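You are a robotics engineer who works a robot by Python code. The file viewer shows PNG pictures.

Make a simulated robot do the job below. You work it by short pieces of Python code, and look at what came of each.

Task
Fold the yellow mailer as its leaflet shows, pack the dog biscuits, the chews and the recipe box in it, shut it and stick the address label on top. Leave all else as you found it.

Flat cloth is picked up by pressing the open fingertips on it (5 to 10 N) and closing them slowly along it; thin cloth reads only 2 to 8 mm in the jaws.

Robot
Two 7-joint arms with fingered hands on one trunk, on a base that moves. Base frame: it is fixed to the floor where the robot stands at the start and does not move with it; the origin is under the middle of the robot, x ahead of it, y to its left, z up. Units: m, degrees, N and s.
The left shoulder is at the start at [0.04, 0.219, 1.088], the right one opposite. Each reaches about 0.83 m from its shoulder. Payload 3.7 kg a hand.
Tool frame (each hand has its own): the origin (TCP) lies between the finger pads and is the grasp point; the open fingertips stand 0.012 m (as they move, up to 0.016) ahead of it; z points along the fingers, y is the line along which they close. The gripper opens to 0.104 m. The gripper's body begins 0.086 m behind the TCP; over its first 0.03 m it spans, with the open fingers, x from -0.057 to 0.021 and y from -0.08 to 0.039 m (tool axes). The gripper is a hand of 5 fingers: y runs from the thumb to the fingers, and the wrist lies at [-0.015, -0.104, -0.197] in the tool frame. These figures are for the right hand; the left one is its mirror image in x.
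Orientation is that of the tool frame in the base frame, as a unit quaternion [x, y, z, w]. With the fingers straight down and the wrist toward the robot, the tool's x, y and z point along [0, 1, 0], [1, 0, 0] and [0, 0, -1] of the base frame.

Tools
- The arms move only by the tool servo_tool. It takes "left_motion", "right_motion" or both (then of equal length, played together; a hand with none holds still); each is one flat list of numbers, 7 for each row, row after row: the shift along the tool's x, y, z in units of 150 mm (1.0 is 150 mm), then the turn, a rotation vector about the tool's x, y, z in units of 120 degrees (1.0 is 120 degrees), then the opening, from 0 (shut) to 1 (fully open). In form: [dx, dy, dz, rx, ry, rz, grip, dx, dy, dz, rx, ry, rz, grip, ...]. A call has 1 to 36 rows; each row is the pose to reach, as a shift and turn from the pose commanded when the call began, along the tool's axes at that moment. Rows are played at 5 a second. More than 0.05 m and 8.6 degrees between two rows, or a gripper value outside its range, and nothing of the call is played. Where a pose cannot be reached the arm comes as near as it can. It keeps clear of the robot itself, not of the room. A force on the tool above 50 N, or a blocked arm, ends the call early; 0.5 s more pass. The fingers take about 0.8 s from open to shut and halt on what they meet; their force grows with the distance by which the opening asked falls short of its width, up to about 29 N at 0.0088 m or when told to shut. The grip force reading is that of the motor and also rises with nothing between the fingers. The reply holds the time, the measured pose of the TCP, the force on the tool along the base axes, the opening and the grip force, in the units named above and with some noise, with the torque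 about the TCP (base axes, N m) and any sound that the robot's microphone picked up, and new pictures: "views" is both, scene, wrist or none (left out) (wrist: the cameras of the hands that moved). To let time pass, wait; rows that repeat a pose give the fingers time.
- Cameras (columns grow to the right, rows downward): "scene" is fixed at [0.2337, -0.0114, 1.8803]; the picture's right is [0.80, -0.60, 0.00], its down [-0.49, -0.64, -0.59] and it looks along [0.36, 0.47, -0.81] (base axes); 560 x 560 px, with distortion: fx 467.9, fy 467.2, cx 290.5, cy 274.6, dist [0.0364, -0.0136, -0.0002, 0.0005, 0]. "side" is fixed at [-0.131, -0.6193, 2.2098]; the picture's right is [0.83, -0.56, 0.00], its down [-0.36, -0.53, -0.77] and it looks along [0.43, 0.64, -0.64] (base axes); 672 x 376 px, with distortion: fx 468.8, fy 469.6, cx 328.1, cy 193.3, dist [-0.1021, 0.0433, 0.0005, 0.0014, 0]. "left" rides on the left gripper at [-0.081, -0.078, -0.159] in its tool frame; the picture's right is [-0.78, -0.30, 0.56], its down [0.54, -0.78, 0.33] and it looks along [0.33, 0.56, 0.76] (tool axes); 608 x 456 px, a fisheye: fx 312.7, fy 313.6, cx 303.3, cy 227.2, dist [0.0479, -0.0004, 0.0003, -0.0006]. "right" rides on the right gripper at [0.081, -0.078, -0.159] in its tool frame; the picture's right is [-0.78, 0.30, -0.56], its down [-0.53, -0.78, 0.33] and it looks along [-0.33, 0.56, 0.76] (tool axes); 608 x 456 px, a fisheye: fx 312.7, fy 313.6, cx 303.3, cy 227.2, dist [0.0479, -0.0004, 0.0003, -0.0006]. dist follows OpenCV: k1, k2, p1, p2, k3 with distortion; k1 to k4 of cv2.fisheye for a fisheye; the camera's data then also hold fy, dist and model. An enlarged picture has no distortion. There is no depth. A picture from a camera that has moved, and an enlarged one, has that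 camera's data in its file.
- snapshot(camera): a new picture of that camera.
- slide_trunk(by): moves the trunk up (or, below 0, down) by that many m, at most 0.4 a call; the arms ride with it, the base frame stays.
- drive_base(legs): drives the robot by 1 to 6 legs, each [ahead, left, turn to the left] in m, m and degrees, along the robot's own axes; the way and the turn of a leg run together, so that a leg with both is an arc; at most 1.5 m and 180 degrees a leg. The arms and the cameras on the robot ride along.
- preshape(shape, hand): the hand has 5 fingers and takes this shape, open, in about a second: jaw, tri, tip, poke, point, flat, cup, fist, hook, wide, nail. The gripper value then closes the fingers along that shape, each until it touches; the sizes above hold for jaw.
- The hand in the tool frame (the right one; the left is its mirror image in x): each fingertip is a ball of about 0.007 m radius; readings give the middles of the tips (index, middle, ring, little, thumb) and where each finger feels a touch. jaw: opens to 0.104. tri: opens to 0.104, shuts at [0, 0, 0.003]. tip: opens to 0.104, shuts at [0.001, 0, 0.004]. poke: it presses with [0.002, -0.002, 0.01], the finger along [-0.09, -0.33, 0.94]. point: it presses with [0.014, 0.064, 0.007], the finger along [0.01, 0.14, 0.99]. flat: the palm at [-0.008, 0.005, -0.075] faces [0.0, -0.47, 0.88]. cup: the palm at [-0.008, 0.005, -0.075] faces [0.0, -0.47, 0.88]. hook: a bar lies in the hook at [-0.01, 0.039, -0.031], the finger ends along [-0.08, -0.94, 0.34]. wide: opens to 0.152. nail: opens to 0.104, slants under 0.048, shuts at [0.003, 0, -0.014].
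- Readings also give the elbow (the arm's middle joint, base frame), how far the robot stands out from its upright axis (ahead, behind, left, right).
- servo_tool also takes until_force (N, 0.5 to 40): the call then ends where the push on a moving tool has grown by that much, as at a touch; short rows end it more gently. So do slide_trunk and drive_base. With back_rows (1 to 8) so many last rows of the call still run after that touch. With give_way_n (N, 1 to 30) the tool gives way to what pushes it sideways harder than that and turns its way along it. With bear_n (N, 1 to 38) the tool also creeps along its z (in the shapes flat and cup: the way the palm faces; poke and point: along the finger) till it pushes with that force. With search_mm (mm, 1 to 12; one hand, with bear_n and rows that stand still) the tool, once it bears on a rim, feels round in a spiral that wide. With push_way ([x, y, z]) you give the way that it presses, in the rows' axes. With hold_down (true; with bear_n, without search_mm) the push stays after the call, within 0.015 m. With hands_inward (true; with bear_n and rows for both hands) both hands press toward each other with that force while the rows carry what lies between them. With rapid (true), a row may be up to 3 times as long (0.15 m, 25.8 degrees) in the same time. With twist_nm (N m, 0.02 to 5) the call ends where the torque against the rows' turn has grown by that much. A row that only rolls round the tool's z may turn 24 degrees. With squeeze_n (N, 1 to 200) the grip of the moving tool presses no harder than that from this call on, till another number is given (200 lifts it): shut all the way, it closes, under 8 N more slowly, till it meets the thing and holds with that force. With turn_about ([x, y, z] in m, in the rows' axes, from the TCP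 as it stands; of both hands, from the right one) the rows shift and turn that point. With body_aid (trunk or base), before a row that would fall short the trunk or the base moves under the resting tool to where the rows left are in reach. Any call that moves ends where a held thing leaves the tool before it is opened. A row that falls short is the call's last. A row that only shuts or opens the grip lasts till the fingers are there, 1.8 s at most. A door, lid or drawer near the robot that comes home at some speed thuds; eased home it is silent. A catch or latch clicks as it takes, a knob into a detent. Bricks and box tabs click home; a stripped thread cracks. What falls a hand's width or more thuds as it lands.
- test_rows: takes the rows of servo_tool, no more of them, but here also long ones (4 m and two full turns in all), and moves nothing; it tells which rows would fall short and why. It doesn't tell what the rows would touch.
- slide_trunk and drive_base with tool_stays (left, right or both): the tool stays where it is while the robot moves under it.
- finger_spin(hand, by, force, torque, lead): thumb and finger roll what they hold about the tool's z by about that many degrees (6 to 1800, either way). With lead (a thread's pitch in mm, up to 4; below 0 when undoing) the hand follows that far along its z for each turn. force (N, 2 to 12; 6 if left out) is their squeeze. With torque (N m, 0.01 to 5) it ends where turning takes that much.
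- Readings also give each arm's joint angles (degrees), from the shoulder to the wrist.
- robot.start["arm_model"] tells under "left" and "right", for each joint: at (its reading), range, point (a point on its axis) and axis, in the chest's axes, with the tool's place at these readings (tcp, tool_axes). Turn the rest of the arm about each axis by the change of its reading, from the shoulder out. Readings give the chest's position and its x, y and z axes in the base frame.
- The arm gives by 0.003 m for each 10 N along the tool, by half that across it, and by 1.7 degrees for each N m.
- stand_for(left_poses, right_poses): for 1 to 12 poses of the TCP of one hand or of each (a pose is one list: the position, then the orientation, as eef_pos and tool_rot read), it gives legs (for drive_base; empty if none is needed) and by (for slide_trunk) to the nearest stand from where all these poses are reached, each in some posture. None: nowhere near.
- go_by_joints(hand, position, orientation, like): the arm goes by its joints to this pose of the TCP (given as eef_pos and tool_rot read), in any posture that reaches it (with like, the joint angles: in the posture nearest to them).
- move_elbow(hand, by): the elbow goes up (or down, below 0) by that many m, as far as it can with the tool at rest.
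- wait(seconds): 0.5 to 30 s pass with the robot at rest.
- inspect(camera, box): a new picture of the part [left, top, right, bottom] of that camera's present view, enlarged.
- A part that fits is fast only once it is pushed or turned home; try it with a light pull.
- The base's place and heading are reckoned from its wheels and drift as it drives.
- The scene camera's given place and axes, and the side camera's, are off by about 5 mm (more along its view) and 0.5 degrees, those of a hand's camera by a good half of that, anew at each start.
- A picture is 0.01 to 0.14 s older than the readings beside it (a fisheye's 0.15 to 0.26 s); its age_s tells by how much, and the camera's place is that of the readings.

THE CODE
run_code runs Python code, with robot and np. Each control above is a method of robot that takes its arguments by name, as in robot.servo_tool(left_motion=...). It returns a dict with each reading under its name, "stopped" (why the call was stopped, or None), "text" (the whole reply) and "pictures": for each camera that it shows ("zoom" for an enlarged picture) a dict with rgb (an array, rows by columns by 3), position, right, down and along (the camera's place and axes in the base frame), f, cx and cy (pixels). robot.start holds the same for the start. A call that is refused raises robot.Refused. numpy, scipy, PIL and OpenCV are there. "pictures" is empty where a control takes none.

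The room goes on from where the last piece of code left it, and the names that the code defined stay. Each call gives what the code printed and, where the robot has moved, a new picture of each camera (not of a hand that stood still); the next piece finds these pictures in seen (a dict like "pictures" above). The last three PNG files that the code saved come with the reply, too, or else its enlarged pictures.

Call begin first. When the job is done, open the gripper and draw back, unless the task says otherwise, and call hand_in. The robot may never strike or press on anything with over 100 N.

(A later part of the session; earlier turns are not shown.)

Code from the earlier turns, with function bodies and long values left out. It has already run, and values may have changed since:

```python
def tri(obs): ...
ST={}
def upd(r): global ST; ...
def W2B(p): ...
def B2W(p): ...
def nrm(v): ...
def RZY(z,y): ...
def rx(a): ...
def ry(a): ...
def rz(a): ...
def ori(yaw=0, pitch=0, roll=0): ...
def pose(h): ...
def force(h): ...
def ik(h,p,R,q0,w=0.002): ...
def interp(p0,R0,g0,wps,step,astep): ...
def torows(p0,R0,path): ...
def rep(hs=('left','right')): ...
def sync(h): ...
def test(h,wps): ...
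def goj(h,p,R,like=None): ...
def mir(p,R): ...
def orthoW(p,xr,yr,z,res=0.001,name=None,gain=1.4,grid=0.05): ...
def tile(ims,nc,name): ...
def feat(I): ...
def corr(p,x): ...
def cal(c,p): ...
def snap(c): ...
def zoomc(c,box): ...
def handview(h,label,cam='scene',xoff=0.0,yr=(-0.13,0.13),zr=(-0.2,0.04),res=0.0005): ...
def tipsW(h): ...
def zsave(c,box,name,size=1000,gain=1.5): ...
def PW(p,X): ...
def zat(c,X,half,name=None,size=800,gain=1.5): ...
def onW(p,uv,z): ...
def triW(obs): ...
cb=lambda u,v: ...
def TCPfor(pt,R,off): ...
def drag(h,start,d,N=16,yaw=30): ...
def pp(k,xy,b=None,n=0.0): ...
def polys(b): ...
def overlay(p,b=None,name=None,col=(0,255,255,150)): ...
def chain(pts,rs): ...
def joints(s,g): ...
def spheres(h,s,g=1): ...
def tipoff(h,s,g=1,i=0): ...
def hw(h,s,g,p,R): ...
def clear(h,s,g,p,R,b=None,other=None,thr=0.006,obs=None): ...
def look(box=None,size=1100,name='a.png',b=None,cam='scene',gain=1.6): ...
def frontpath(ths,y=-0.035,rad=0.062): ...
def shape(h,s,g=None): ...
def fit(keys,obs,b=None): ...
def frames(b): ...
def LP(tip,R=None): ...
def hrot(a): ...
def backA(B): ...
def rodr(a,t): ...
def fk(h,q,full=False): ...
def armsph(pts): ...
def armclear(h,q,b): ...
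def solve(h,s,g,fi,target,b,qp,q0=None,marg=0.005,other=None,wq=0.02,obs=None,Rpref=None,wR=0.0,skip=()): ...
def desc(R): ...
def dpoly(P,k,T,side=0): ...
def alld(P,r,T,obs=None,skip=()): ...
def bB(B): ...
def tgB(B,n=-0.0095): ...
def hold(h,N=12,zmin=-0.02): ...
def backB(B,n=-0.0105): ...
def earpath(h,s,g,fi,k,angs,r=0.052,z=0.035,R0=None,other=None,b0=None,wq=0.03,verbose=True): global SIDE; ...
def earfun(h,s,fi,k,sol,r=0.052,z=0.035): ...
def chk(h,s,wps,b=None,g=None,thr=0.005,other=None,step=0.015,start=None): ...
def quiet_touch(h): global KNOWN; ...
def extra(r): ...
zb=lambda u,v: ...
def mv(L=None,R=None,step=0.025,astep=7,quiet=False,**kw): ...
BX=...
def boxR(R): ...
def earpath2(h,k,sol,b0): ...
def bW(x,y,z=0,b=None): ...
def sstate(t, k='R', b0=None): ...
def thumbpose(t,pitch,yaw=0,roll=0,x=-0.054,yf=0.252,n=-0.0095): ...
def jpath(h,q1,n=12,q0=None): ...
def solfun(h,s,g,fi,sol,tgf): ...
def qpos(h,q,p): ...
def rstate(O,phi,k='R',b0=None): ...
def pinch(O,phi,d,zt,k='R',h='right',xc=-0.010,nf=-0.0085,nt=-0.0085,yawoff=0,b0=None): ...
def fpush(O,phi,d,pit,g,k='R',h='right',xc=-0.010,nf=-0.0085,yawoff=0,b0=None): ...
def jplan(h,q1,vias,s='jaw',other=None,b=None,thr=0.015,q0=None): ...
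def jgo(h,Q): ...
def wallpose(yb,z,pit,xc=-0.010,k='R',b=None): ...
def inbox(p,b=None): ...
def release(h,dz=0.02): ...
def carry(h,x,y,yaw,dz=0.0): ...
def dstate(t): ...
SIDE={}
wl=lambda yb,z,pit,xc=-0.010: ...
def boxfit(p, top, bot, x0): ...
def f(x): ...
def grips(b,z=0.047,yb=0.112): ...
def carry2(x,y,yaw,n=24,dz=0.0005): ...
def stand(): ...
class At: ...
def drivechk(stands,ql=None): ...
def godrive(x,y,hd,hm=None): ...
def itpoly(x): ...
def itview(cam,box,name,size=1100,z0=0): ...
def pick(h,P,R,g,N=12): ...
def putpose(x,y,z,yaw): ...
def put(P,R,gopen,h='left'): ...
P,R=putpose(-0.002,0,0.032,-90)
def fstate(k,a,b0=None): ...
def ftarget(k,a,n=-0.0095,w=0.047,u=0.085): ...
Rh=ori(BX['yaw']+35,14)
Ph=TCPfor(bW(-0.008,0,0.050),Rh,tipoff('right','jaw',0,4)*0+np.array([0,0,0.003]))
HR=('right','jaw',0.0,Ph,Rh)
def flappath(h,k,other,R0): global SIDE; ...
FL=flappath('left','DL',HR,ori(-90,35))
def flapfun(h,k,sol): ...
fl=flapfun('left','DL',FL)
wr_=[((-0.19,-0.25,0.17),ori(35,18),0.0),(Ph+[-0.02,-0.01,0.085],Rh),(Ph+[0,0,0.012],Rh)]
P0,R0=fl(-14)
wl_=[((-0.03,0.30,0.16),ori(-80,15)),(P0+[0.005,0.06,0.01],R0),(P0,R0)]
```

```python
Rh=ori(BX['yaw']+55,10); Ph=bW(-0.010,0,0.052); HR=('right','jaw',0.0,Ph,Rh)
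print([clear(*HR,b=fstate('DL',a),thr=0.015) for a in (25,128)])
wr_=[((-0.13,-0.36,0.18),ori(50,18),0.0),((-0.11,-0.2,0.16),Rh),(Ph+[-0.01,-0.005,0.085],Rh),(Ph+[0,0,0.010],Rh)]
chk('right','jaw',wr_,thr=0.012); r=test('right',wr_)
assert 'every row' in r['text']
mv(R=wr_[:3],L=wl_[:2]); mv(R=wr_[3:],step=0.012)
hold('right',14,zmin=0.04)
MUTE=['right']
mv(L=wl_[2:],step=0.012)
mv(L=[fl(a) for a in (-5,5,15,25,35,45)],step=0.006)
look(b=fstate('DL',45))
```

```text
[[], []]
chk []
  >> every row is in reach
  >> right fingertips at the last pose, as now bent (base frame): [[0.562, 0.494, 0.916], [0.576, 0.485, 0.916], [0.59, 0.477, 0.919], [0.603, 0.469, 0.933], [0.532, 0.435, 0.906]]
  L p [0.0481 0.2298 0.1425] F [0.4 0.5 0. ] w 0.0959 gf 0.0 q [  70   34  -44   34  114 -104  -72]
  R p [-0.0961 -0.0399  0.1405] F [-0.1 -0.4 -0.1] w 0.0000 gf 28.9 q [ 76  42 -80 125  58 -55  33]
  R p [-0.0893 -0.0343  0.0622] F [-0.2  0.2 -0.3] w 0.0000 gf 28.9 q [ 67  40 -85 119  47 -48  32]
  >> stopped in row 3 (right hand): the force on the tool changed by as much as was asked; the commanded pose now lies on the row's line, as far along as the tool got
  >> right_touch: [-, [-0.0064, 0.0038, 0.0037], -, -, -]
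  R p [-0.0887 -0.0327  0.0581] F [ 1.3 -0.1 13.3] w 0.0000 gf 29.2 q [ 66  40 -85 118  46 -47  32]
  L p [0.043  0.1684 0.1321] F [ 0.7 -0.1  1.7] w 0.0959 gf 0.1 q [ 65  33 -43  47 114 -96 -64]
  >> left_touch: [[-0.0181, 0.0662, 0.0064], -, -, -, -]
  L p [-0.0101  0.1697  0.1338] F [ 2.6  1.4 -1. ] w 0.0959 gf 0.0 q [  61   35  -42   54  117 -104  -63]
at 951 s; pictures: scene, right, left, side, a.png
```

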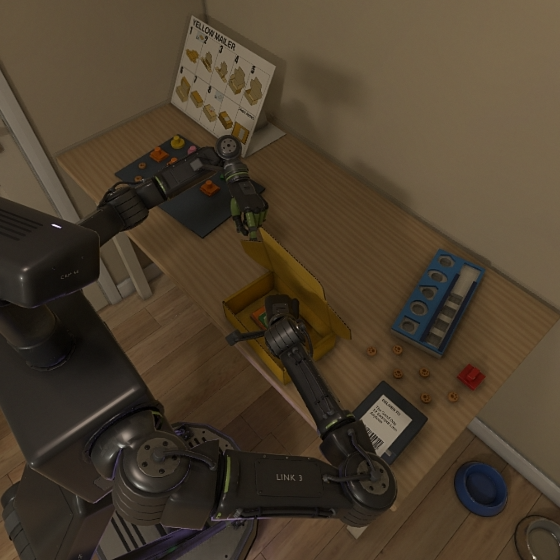

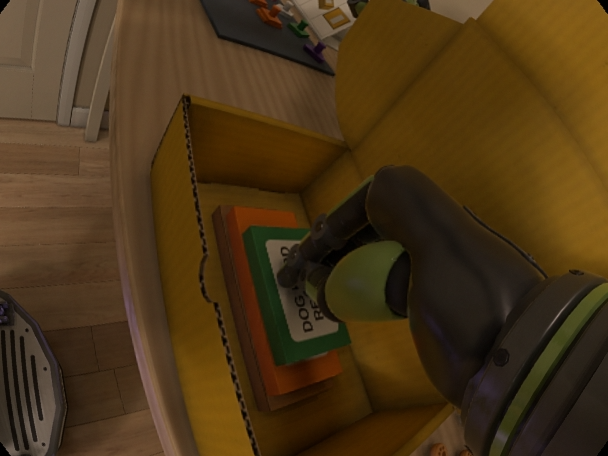

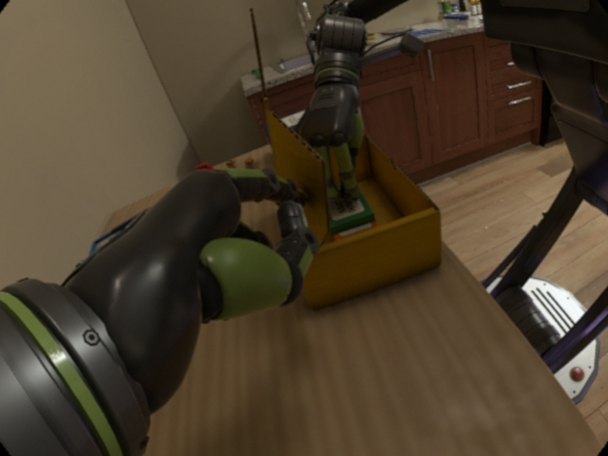

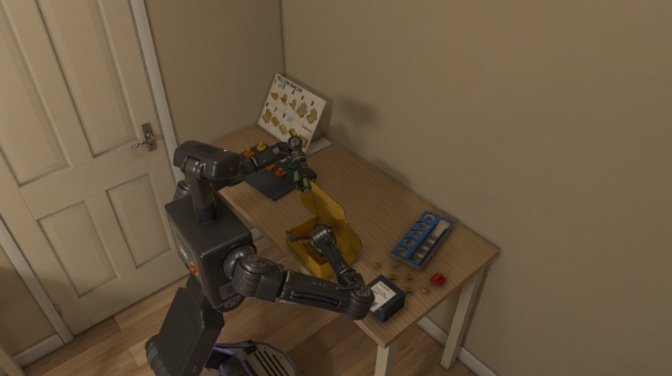

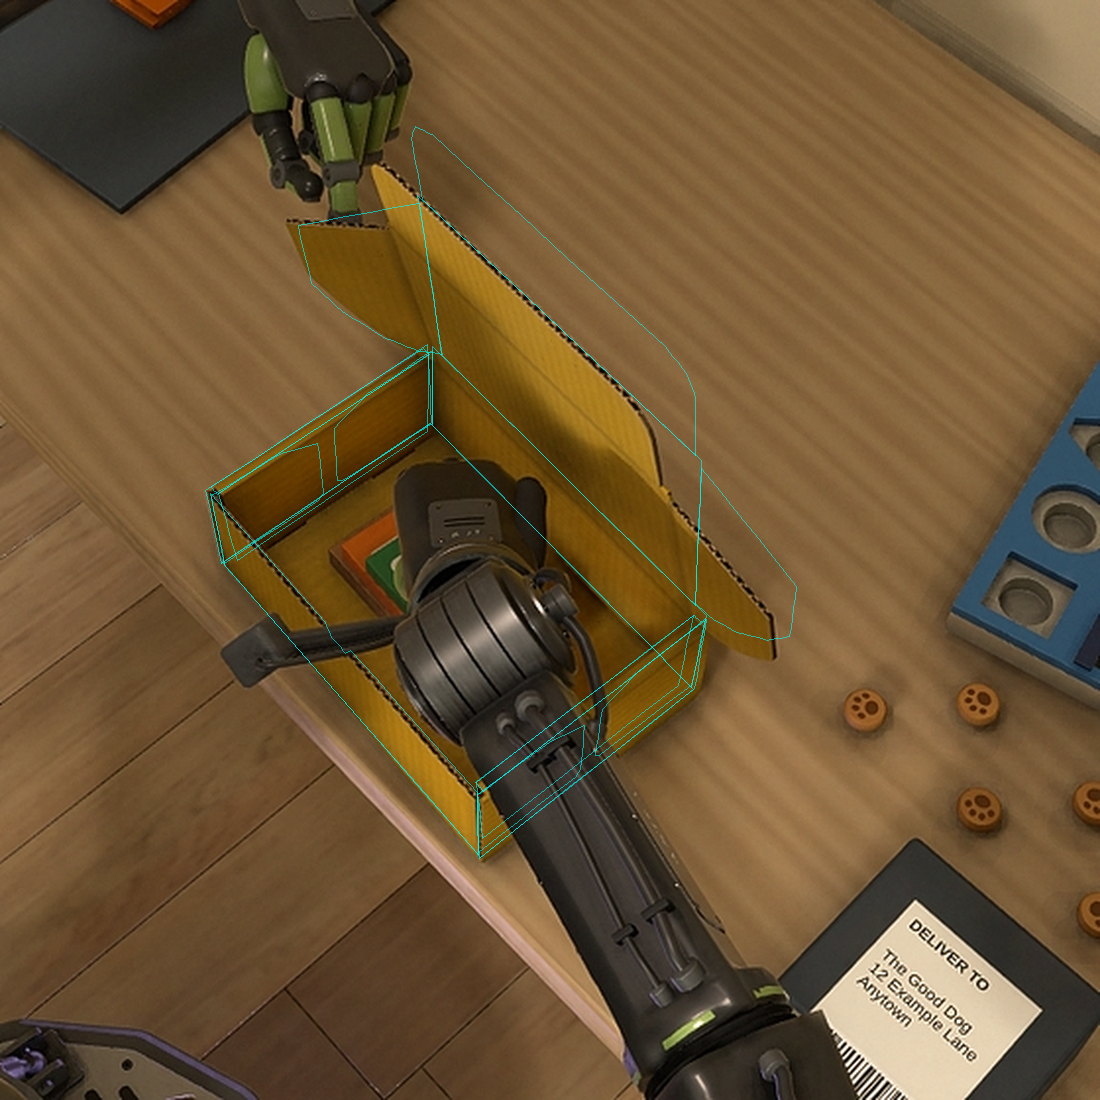

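```python
mv(L=[fl(a) for a in (55,65,75,85,95)],step=0.006)
p1=look(b=fstate('DL',95))
```

```text
>> left_touch: [[-0.0109, 0.0688, 0.0046], -, -, -, -]
  L p [-0.0102  0.1333  0.1394] F [ 0.7  3.5 -1. ] w 0.0002 gf 0.1 q [  62   32  -44   56  118 -102  -63]
at 954 s; pictures: scene, left, side, a.png
```

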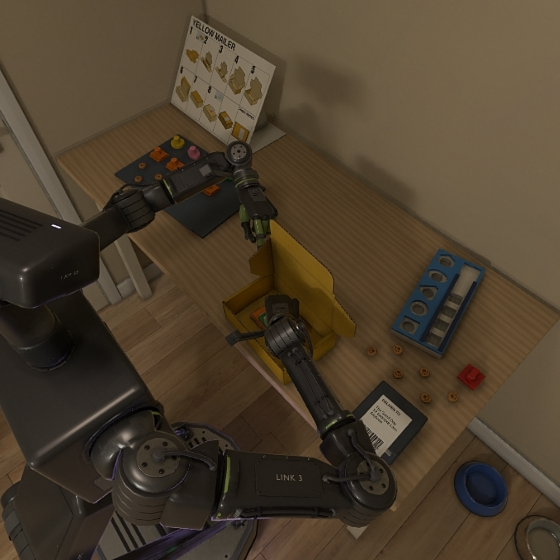

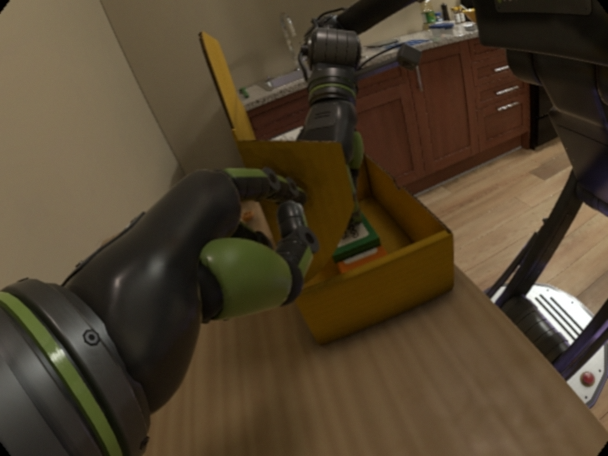

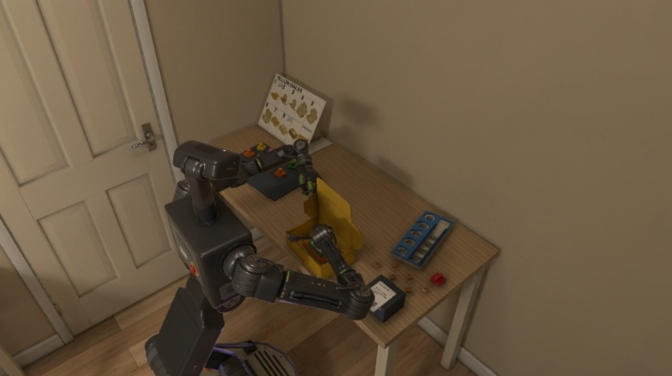

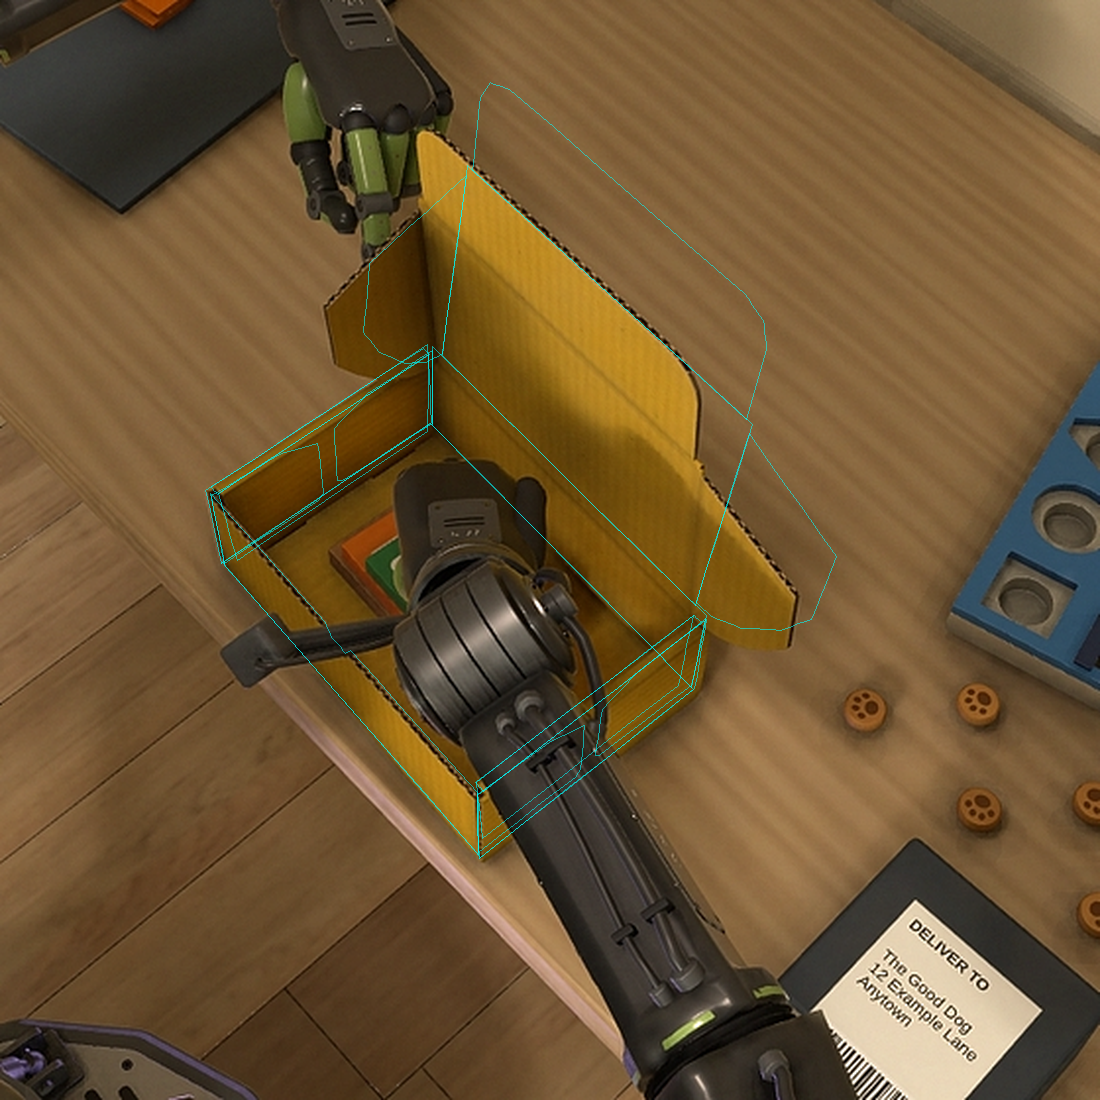

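```python
def lidfit(p,k,uvD,uvT,uvO=None,b=None):
    sy=1 if k=='DL' else -1; obs=[(p,k,(0.274,sy*0.174),uvD),(p,'Lid',(0.304,-sy*0.107),uvT)]
    return fit([k,'Lid'],obs,b)
b=lidfit(p1,'DL',(325,306),(702,466),b=dict(BX,DL=90,Lid=8,B=90))
T=frames(b)['DL']; print('tip on flap',(tipsW('left')[0]-T[1])@T[0])
mv(L=[fl(a) for a in (102,110)],step=0.004)
p1=look(b=dict(b,DL=112,Lid=3))
```

```text
{'DL': 93.8, 'Lid': 4.0} res mm [0.1 2.3]
tip on flap [ 0.2457  0.1317 -0.0114]
  >> left_touch: [[-0.0108, 0.0701, 0.0051], -, -, -, -]
  L p [-0.0051  0.1206  0.1415] F [-0.4  4.2 -0.2] w 0.0002 gf 0.1 q [  62   30  -44   55  118 -101  -63]
at 955 s; pictures: scene, left, side, a.png
```

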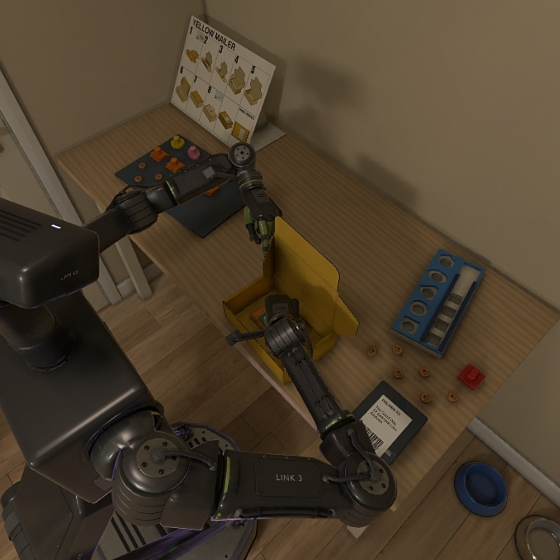

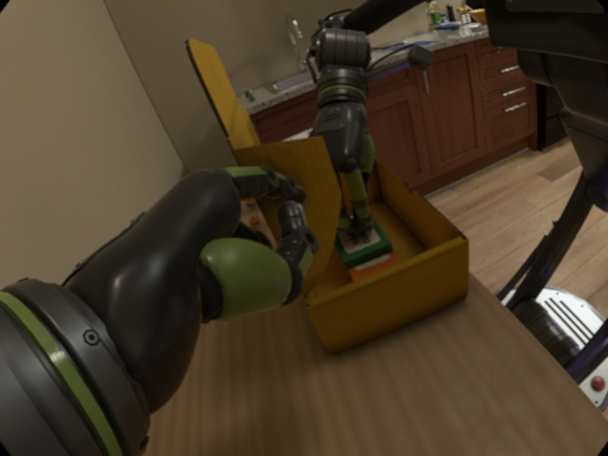

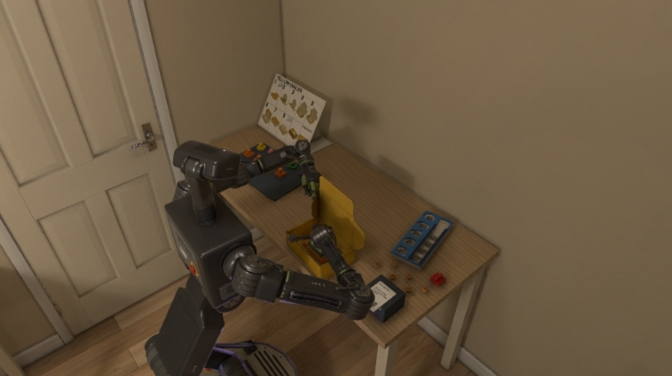

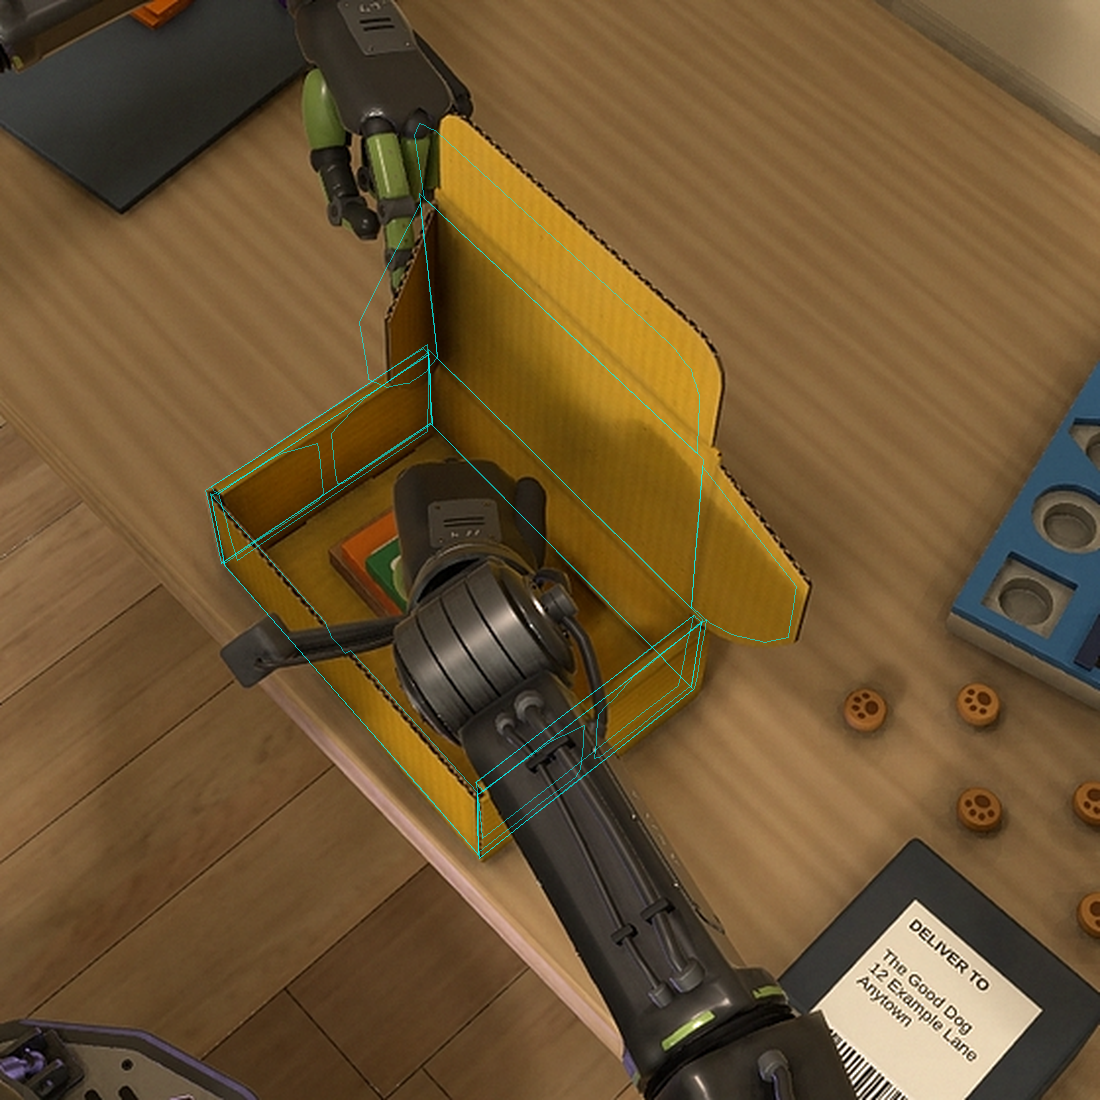

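```python
b=lidfit(p1,'DL',(387,317),(718,450),b=dict(BX,DL=120,Lid=0,B=90))
mv(L=[fl(a) for a in (95,80)]+[(fl(80)[0]+[0,0.03,0],None)],step=0.006)
p1=look(b=dict(b,DL=92,Lid=-4))
```

```text
{'DL': 120.4, 'Lid': -0.4} res mm [0.1 0.8]
  L p [-0.0135  0.1747  0.137 ] F [0.2 0.3 0.4] w 0.0959 gf 0.2 q [  62   35  -43   53  118 -107  -66]
at 958 s; pictures: scene, left, side, a.png
```

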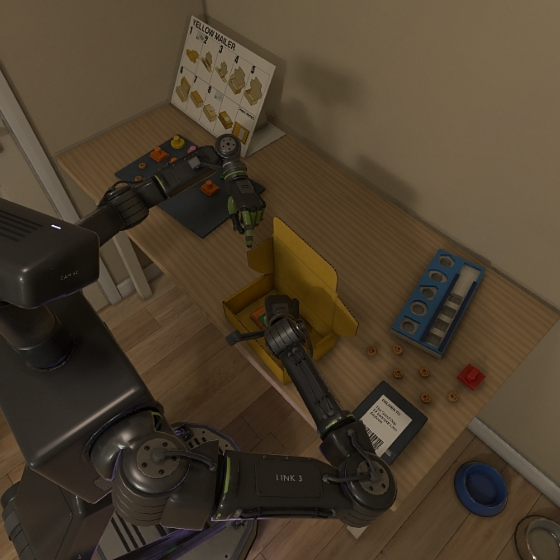

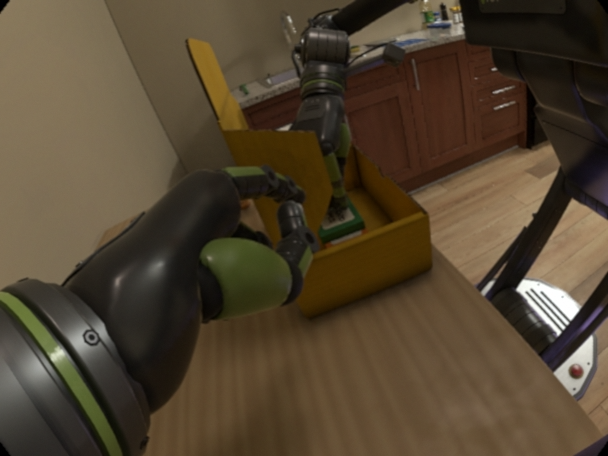

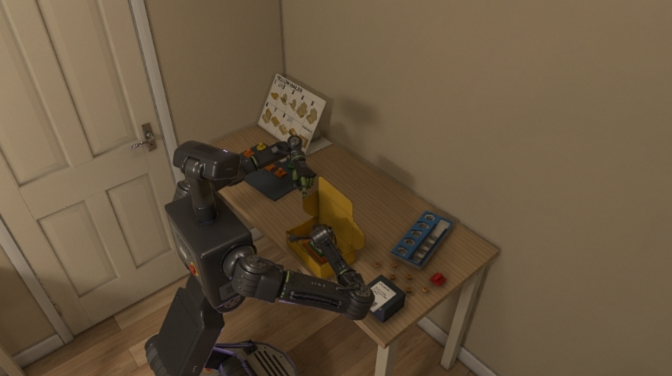

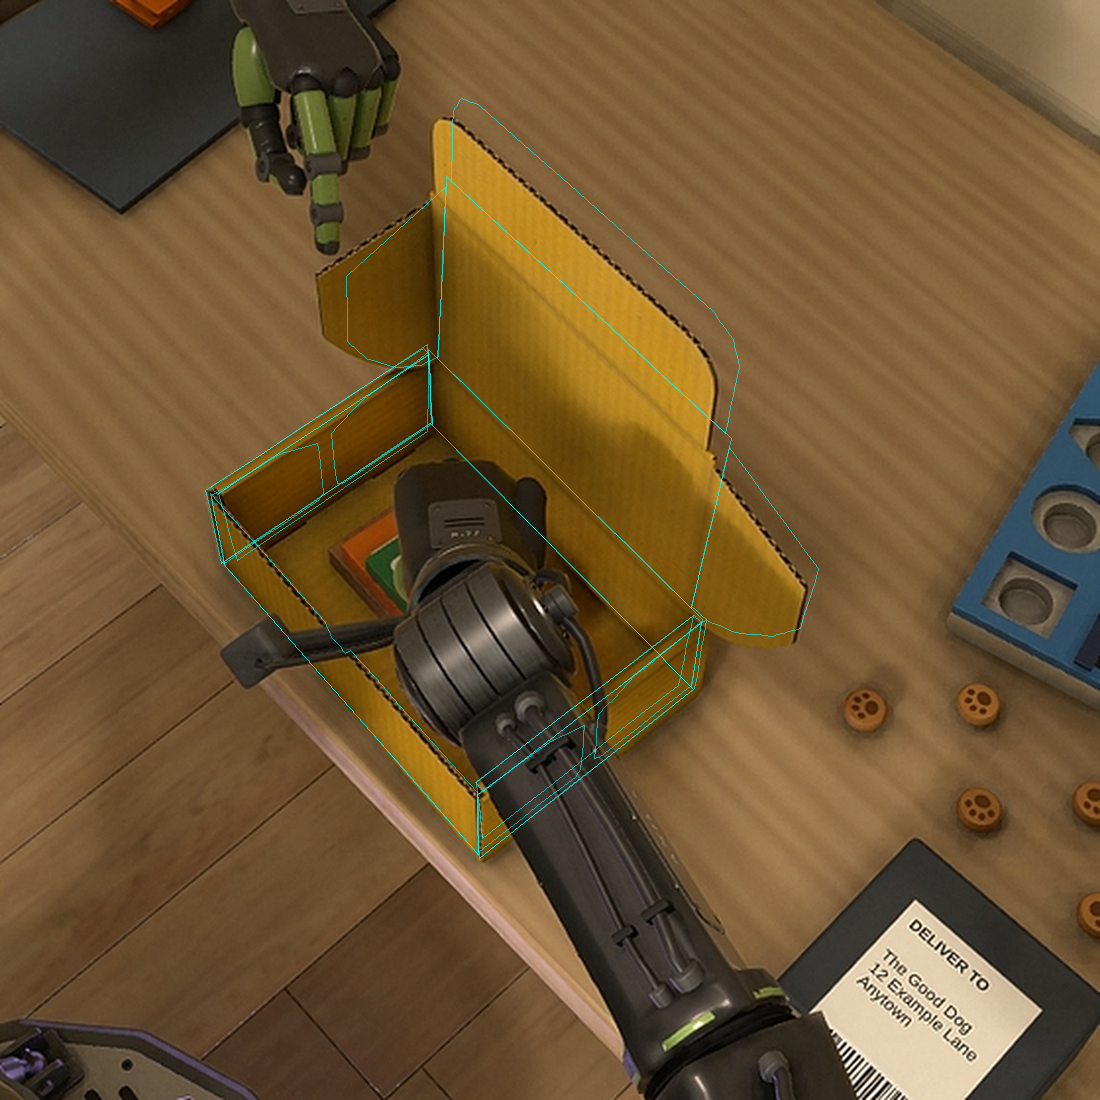

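```python
BX.update(lidfit(p1,'DL',(318,273),(714,456),b=dict(BX,DL=80,Lid=0,B=90)))
def fst2(k,a): 
    b=dict(BX); b[k]=a; b['Lid']=BX['Lid']-9*np.clip((a-100)/33,0,2); return b
def f2(h,k,sol,a,w=0.042,u=0.085,n=-0.0095):
    R=flapfun(h,k,sol)(a)[1]; return TCPfor(pp(k,(0.154+u,(1 if k=='DL' else -1)*(0.107+w)),fst2(k,a),n=n),R,tipoff(h,'point',1,0)),R
print(clear('left','point',1,*f2('left','DL',FL,135),fst2('DL',135),other=HR,thr=0.005),clear(*HR,b=fst2('DL',135),thr=0.015))
mv(L=[f2('left','DL',FL,a) for a in (70,85,100,110,120,128)],step=0.005)
p1=look(b=fst2('DL',128))
```

```text
{'DL': 79.3, 'Lid': 0.6} res mm [0.8 2.1]
[('DL', 'idxT', 1), ('DL', 'idx', 3)] []
  >> left_touch: [[-0.0099, 0.0682, 0.0058], -, -, -, -]
  L p [-0.0108  0.1088  0.1377] F [-0.9  2.2 -0.2] w 0.0959 gf 0.2 q [ 60  31 -43  60 118 -98 -61]
at 961 s; pictures: scene, left, side, a.png
```

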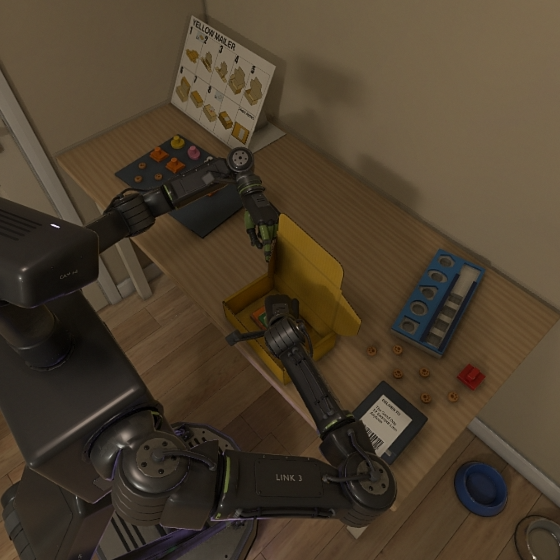

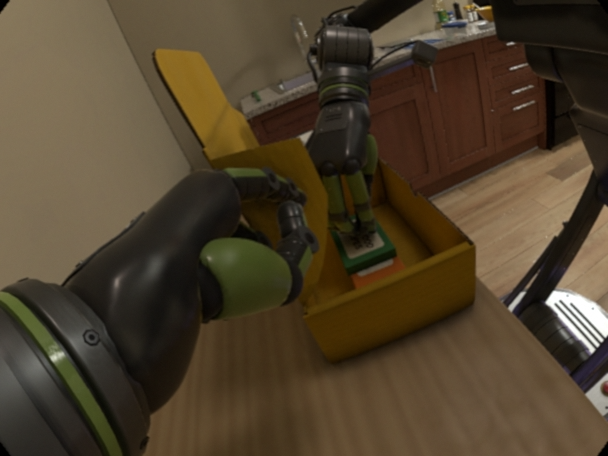

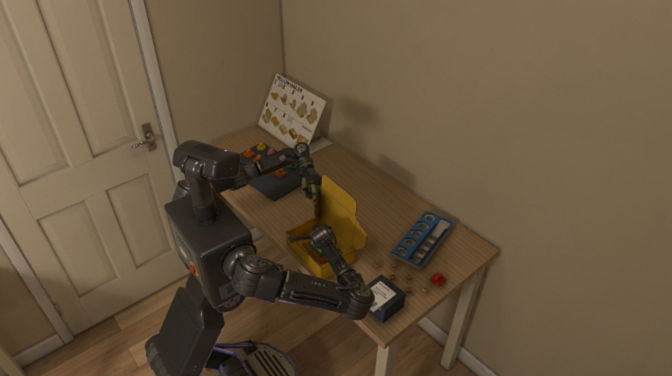

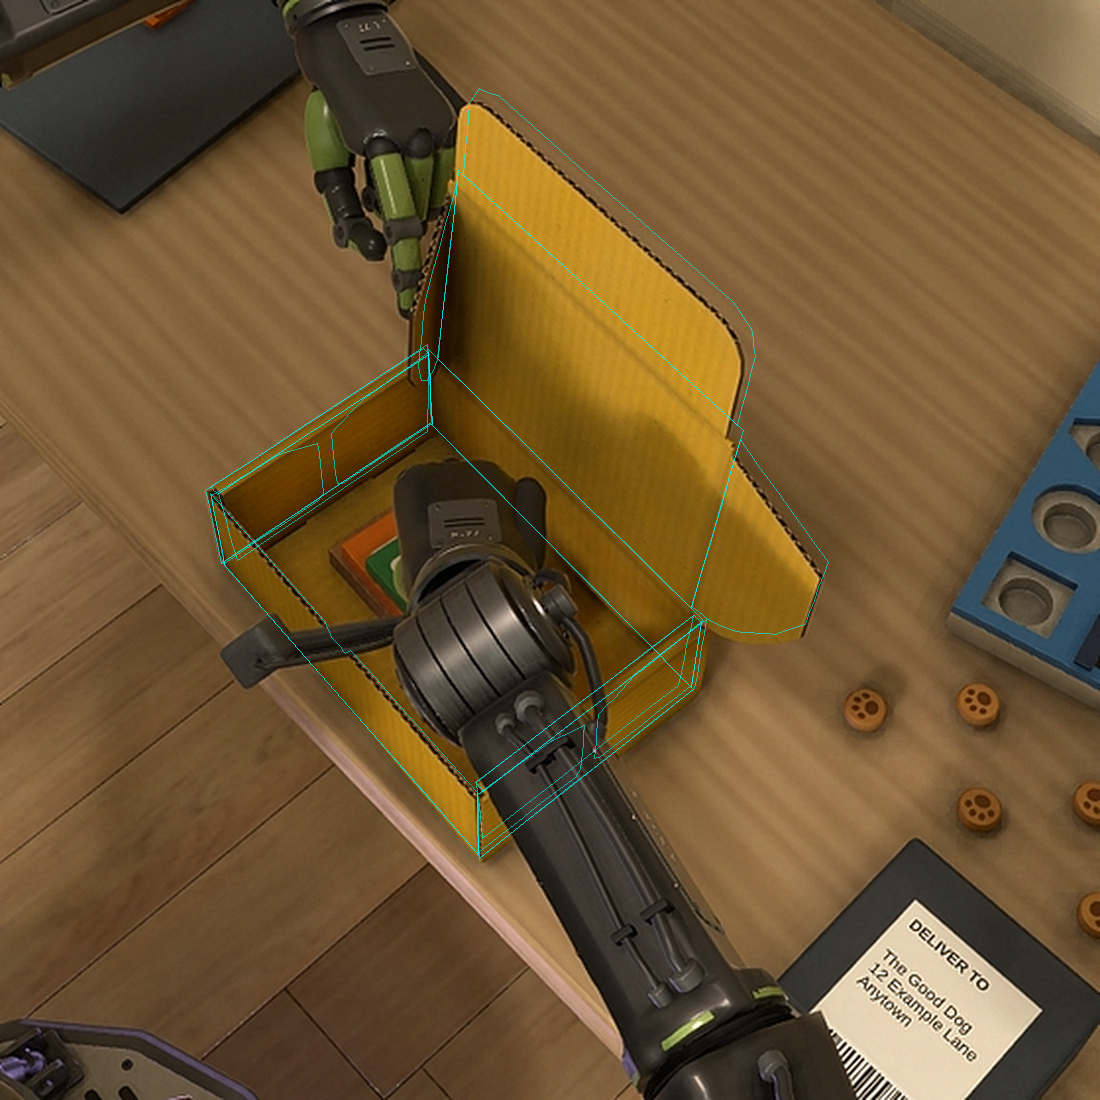

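```python
import inspect as _i
for a in (131,135):
    mv(L=[f2('left','DL',FL,a)],step=0.004,quiet=True)
r=upd(robot.wait(seconds=0.6)); rep(['left'])
p1=look(name='a.png',b=fst2('DL',134))
w=[f2('left','DL',FL,a) for a in (120,100,85,70)]
w.append((w[-1][0]+[0,0.03,0],w[-1][1]))
mv(L=w,step=0.008)
r=upd(robot.wait(seconds=0.6))
b=dict(BX); b['DL']=92
p2=look(name='b.png',b=b)
```

```text
>> left_touch: [[-0.0109, 0.0693, 0.0046], -, -, -, -]
  >> left_touch: [[-0.0116, 0.0691, 0.0046], -, -, -, -]
  L p [-0.0054  0.1044  0.1368] F [-1.1  3.  -0.5] w 0.0000 gf 0.1 q [ 61  30 -43  58 117 -98 -62]
  L p [-0.0165  0.181   0.1343] F [ 0.2  0.1 -0.1] w 0.0961 gf 0.0 q [  61   35  -42   53  117 -107  -66]
at 967 s; pictures: scene, left, side, a.png, b.png
```

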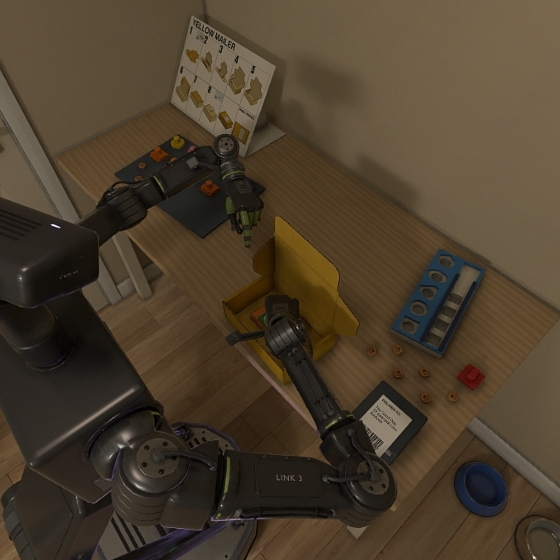

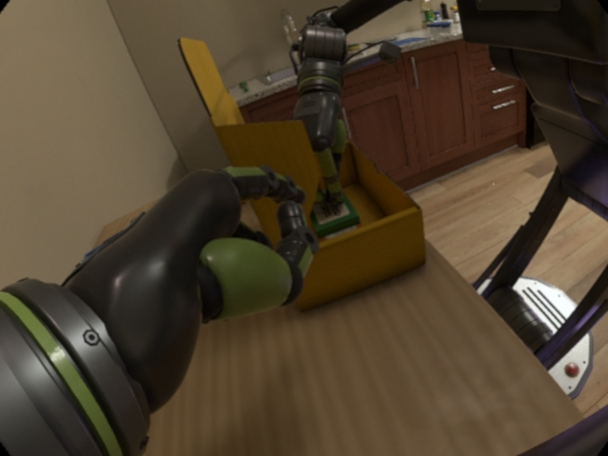

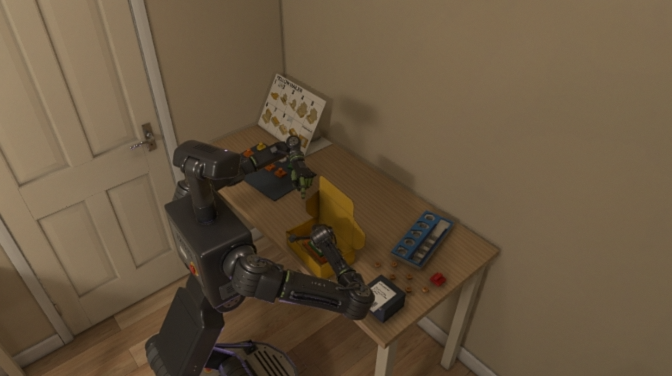

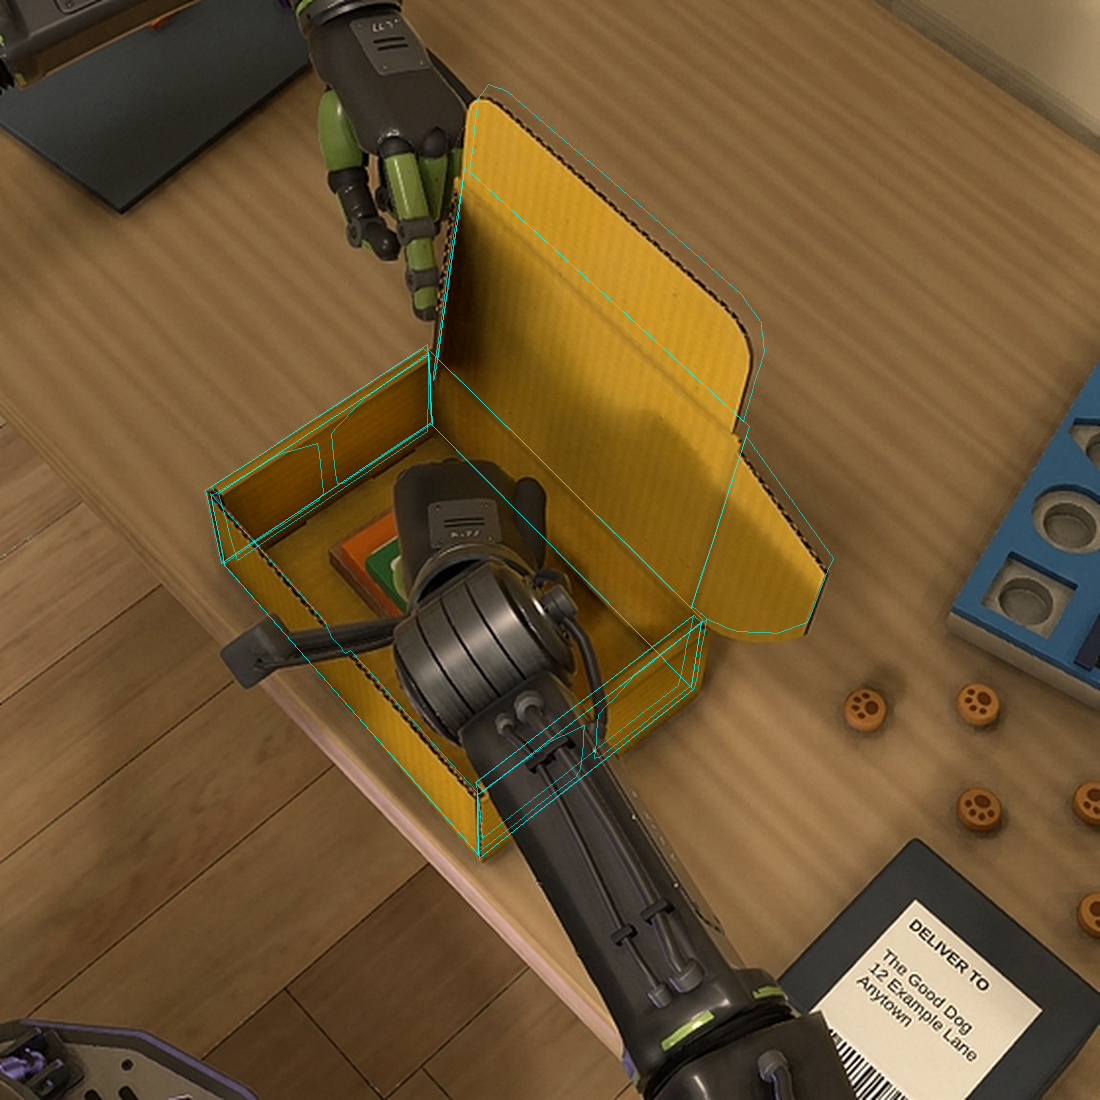

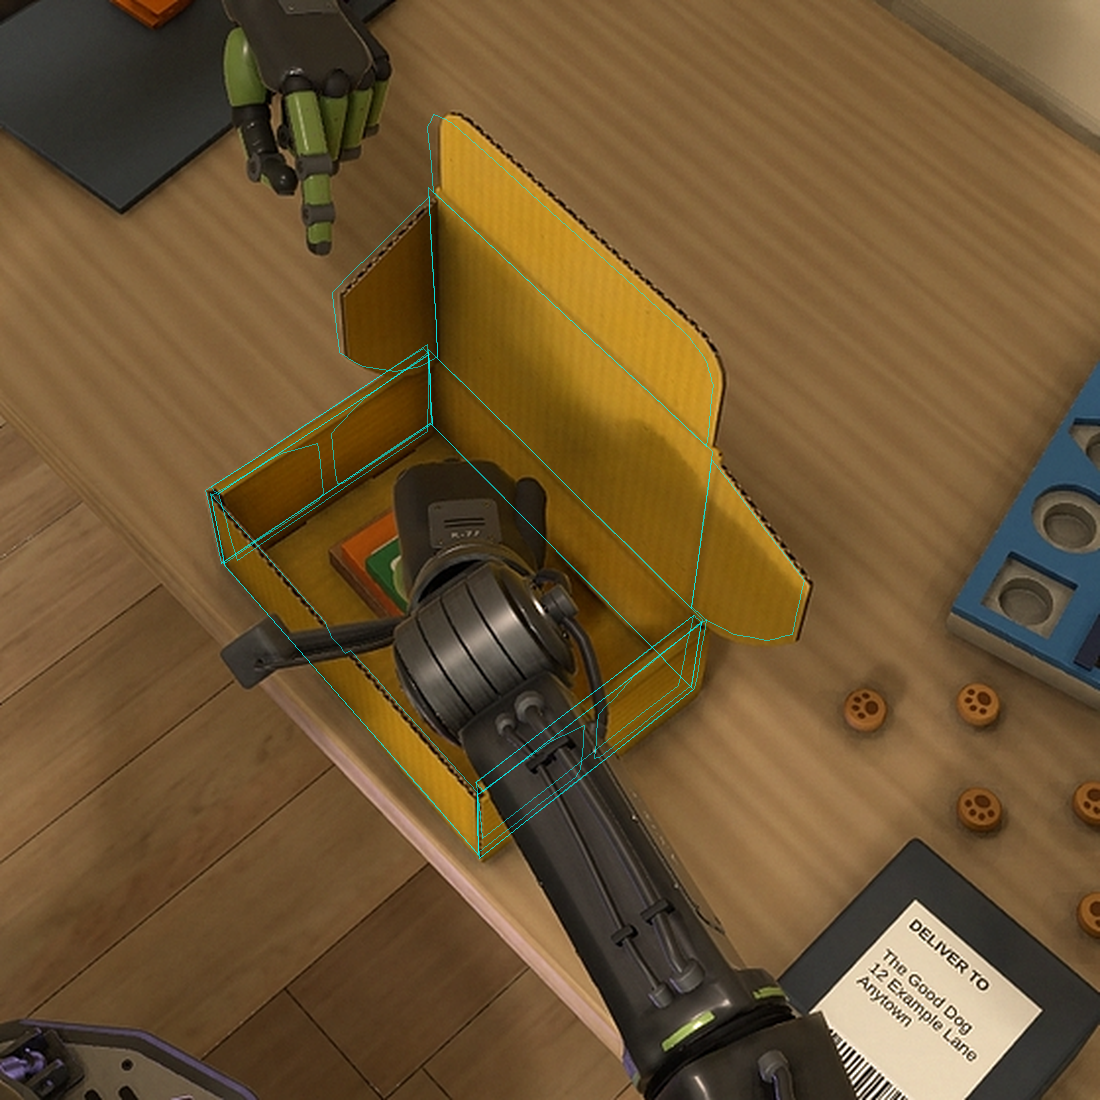

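```python
b=lidfit(p2,'DL',(342,295),(716,450))
b=fit(['DL','Lid','T'],[(p2,'DL',(0.274,0.174),(342,295)),(p2,'DL',(0.221,0.174),(345,355)),(p2,'Lid',(0.304,-0.107),(716,450)),(p2,'Lid',(0.304,0.107),(436,192)),(p2,'T',(0.375,0.083),(455,114))])
print(ST['left_joint angles'],ST['right_joint angles'])
print(HR)
```

```text
{'DL': 96.7, 'Lid': -0.2} res mm [0.2 0.3]
{'DL': 95.9, 'Lid': -0.2, 'T': 0.9} res mm [0.8 0.8 0.3 3.9 2.4]
[61.1, 35.0, -41.8, 53.0, 117.4, -107.2, -65.5] [65.7, 39.7, -84.8, 118.4, 45.6, -46.7, 32.2]
('right', 'jaw', 0.0, array([-0.0883, -0.0339,  0.054 ]), array([[-0.786 ,  0.6089,  0.1074],
       [ 0.6183,  0.774 ,  0.1365],
       [ 0.    ,  0.1736, -0.9848]]))
at 967 s; pictures: none, as the robot has not moved
```

```python
BX.update(DL=96.0,Lid=0.0,T=1.0)
yaw=BX['yaw']
Rl=ori(yaw-55,10); Pl=bW(-0.010,0,0.054)
HL=('left','jaw',0.0,Pl,Rl)
print(clear(*HL,thr=0.02))
ql,e1,e2=ik('left',Pl,Rl,[66,40,-85,118,46,-47,32]); print(ql.round(),e1,e2,armclear('left',ql,BX))
M=rz(yaw)@np.diag([1,-1,1])@rz(-yaw); c0=np.array([BX['x'],BX['y'],0])
def mir(P,R): return c0+M@(P-c0), M@R@np.diag([-1,1,1])
FR=[]
for a,P,R,q in FL:
    P2,R2=mir(P,R); q2,e1,e2=ik('right',P2,R2,q); FR.append((a,P2,R2,q2))
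    P3,R3=flapfun('right','DR',FR)(a) if len(FR)>1 else (P2,R2)
    print(a,P2,P3,q2.round(),clear('right','point',1,P3,R3,fstate('DR',a),other=HL,thr=0.006),clear(*HL,b=fstate('DR',a),thr=0.01),armclear('right',q2,fstate('DR',a)))
```

```text
[]
[ 66.  39. -85. 118.  46. -47.  32.] 1.4200388260697682e-07 6.903834197433051e-05 ('DL', 7, 51)
-12 [ 0.0185 -0.2517  0.1336] [ 0.0185 -0.2517  0.1336] [ 72.  37. -65.  46. 131. -90. -68.] [] [] ('disp', 5, 146)
5 [ 0.0031 -0.2544  0.1358] [-0.01   -0.2537  0.1365] [ 72.  38. -65.  48. 132. -93. -69.] [('DR', 'idxT', 2)] [] ('disp', 5, 147)
25 [-0.0239 -0.2511  0.1337] [-0.0366 -0.2504  0.1306] [ 71.  39. -66.  51. 133. -97. -69.] [('DR', 'idxT', 1)] [('DL', 'wrist', 3)] ('disp', 6, 142)
45 [-0.0326 -0.2433  0.1328] [-0.0452 -0.2426  0.1283] [ 70.  40. -67.  53. 134. -97. -69.] [('DR', 'idxT', 2)] [('DL', 'wrist', 7)] ('disp', 6, 139)
70 [-0.0352 -0.2273  0.1351] [-0.0482 -0.2265  0.13  ] [ 70.  38. -67.  54. 134. -97. -69.] [('DR', 'idxT', 2)] [] ('disp', 5, 139)
95 [-0.0292 -0.2072  0.1392] [-0.0428 -0.2064  0.1344] [ 71.  36. -66.  55. 134. -95. -69.] [('DR', 'idxT', 1)] [] ('disp', 5, 140)
115 [-0.0191 -0.1909  0.1413] [-0.033  -0.1901  0.1376] [ 71.  35. -66.  54. 134. -93. -69.] [('DR', 'idxT', 2), ('DR', 'idx', 6)] [] ('disp', 0, 139)
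128 [-0.0108 -0.1813  0.1412] [-0.0248 -0.1805  0.1386] [ 71.  33. -66.  53. 134. -91. -69.] [('DR', 'idxT', 2), ('DR', 'idx', 5)] [] ('disp', 0, 137)
at 967 s; pictures: none, as the robot has not moved
```

```python
bb=dict(BX); bb['Lid']=18
for yw in (-55,-45,-35,-25):
  for pt in (10,20):
    R_=ori(yaw+yw,pt); P_=bW(-0.012,-0.003,0.054)
    q_,e1,e2=ik('left',P_,R_,ql)
    print(yw,pt,q_.round(),round(e1,4),clear('left','jaw',0,P_,R_,b=bb,thr=0.025)[:4],armclear('left',q_,bb))
```

```text
-55 10 [ 66.  38. -85. 118.  45. -48.  33.] 0.0 [('DL', 'wrist', 3), ('Lid', 'palm', 14), ('DL', 'palm', 14), ('Lid', 'lit', 15)] ('DL', 7, 39)
-55 20 [ 57.  43. -81. 121.  33. -38.  35.] 0.0 [('DL', 'palm', 2), ('DL', 'wrist', 3), ('Lid', 'palm', 22), ('Lid', 'lit', 23)] ('DL', 7, 45)
-45 10 [ 62.  36. -82. 121.  34. -57.  46.] 0.0 [('DL', 'wrist', 17), ('DL', 'palm', 17), ('Lid', 'palm', 18), ('Lid', 'lit', 19)] ('DL', 7, 52)
-45 20 [ 52.  40. -78. 124.  20. -50.  48.] 0.0 [('DL', 'palm', 14), ('DL', 'wrist', 20), ('F', 'thb', 24)] ('DL', 7, 60)
-35 10 [ 59.  33. -81. 123.  26. -68.  57.] 0.0 [('Lid', 'palm', 23), ('Lid', 'lit', 24)] ('DL', 7, 66)
-35 20 [ 49.  36. -77. 126.  11. -62.  58.] 0.0 [('F', 'thb', 20)] ('DL', 7, 76)
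-25 10 [ 57.  30. -81. 124.  20. -78.  66.] 0.0 [] ('DL', 6, 75)
-25 20 [ 48.  32. -79. 127.   3. -74.  66.] 0.0 [('F', 'thb', 17)] ('DL', 6, 93)
at 967 s; pictures: none, as the robot has not moved
```

```python
Rl=ori(yaw-38,12); Pl=bW(-0.012,-0.003,0.054); HL=('left','jaw',0.0,Pl,Rl)
ql,_,_=ik('left',Pl,Rl,ql)
release('right',0.02); MUTE.clear()
mv(R=[(bW(-0.025,0,0.16),None)])
Ps,Rs=flapfun('right','DR',FR)(-12)
qs,_,_=ik('right',Ps+[0,-0.05,0.01],Rs,FR[0][3])
Q=jplan('right',qs,[(-0.09,-0.14,0.19),(-0.06,-0.27,0.19),(-0.02,-0.32,0.17)])
print(Ps)
```

```text
R p [-0.0894 -0.0337  0.069 ] F [-0.8 -0.6  0.1] w 0.0000 gf 28.7 q [ 67  40 -84 120  48 -48  32]
  R p [-0.1039 -0.0328  0.1628] F [-0.5  0.4 -0.2] w 0.0000 gf 29.0 q [ 78  40 -77 126  60 -58  35]
[ 84.  51. -74. 123.  78. -68.   8.] [-0.09 -0.14  0.19]
[ 83.  60. -71. 104.  96. -77. -18.] [-0.06 -0.27  0.19]
[ 79.  53. -68.  72. 114. -87. -45.] [-0.02 -0.32  0.17]
[ 73.  41. -65.  44. 132. -96. -71.] [ 0.0055 -0.301   0.1465]
z 0.146 0.19 arm ('T', 7, 132)
chk [((11, 15), ('DR', 'litT')), ((12, 17), ('DR', 'ring')), ((14, 14), ('DR', 'lit')), ((15, 16), ('DR', 'ringT'))]
[ 0.0055 -0.251   0.1365]
at 969 s; pictures: scene, right, side
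```

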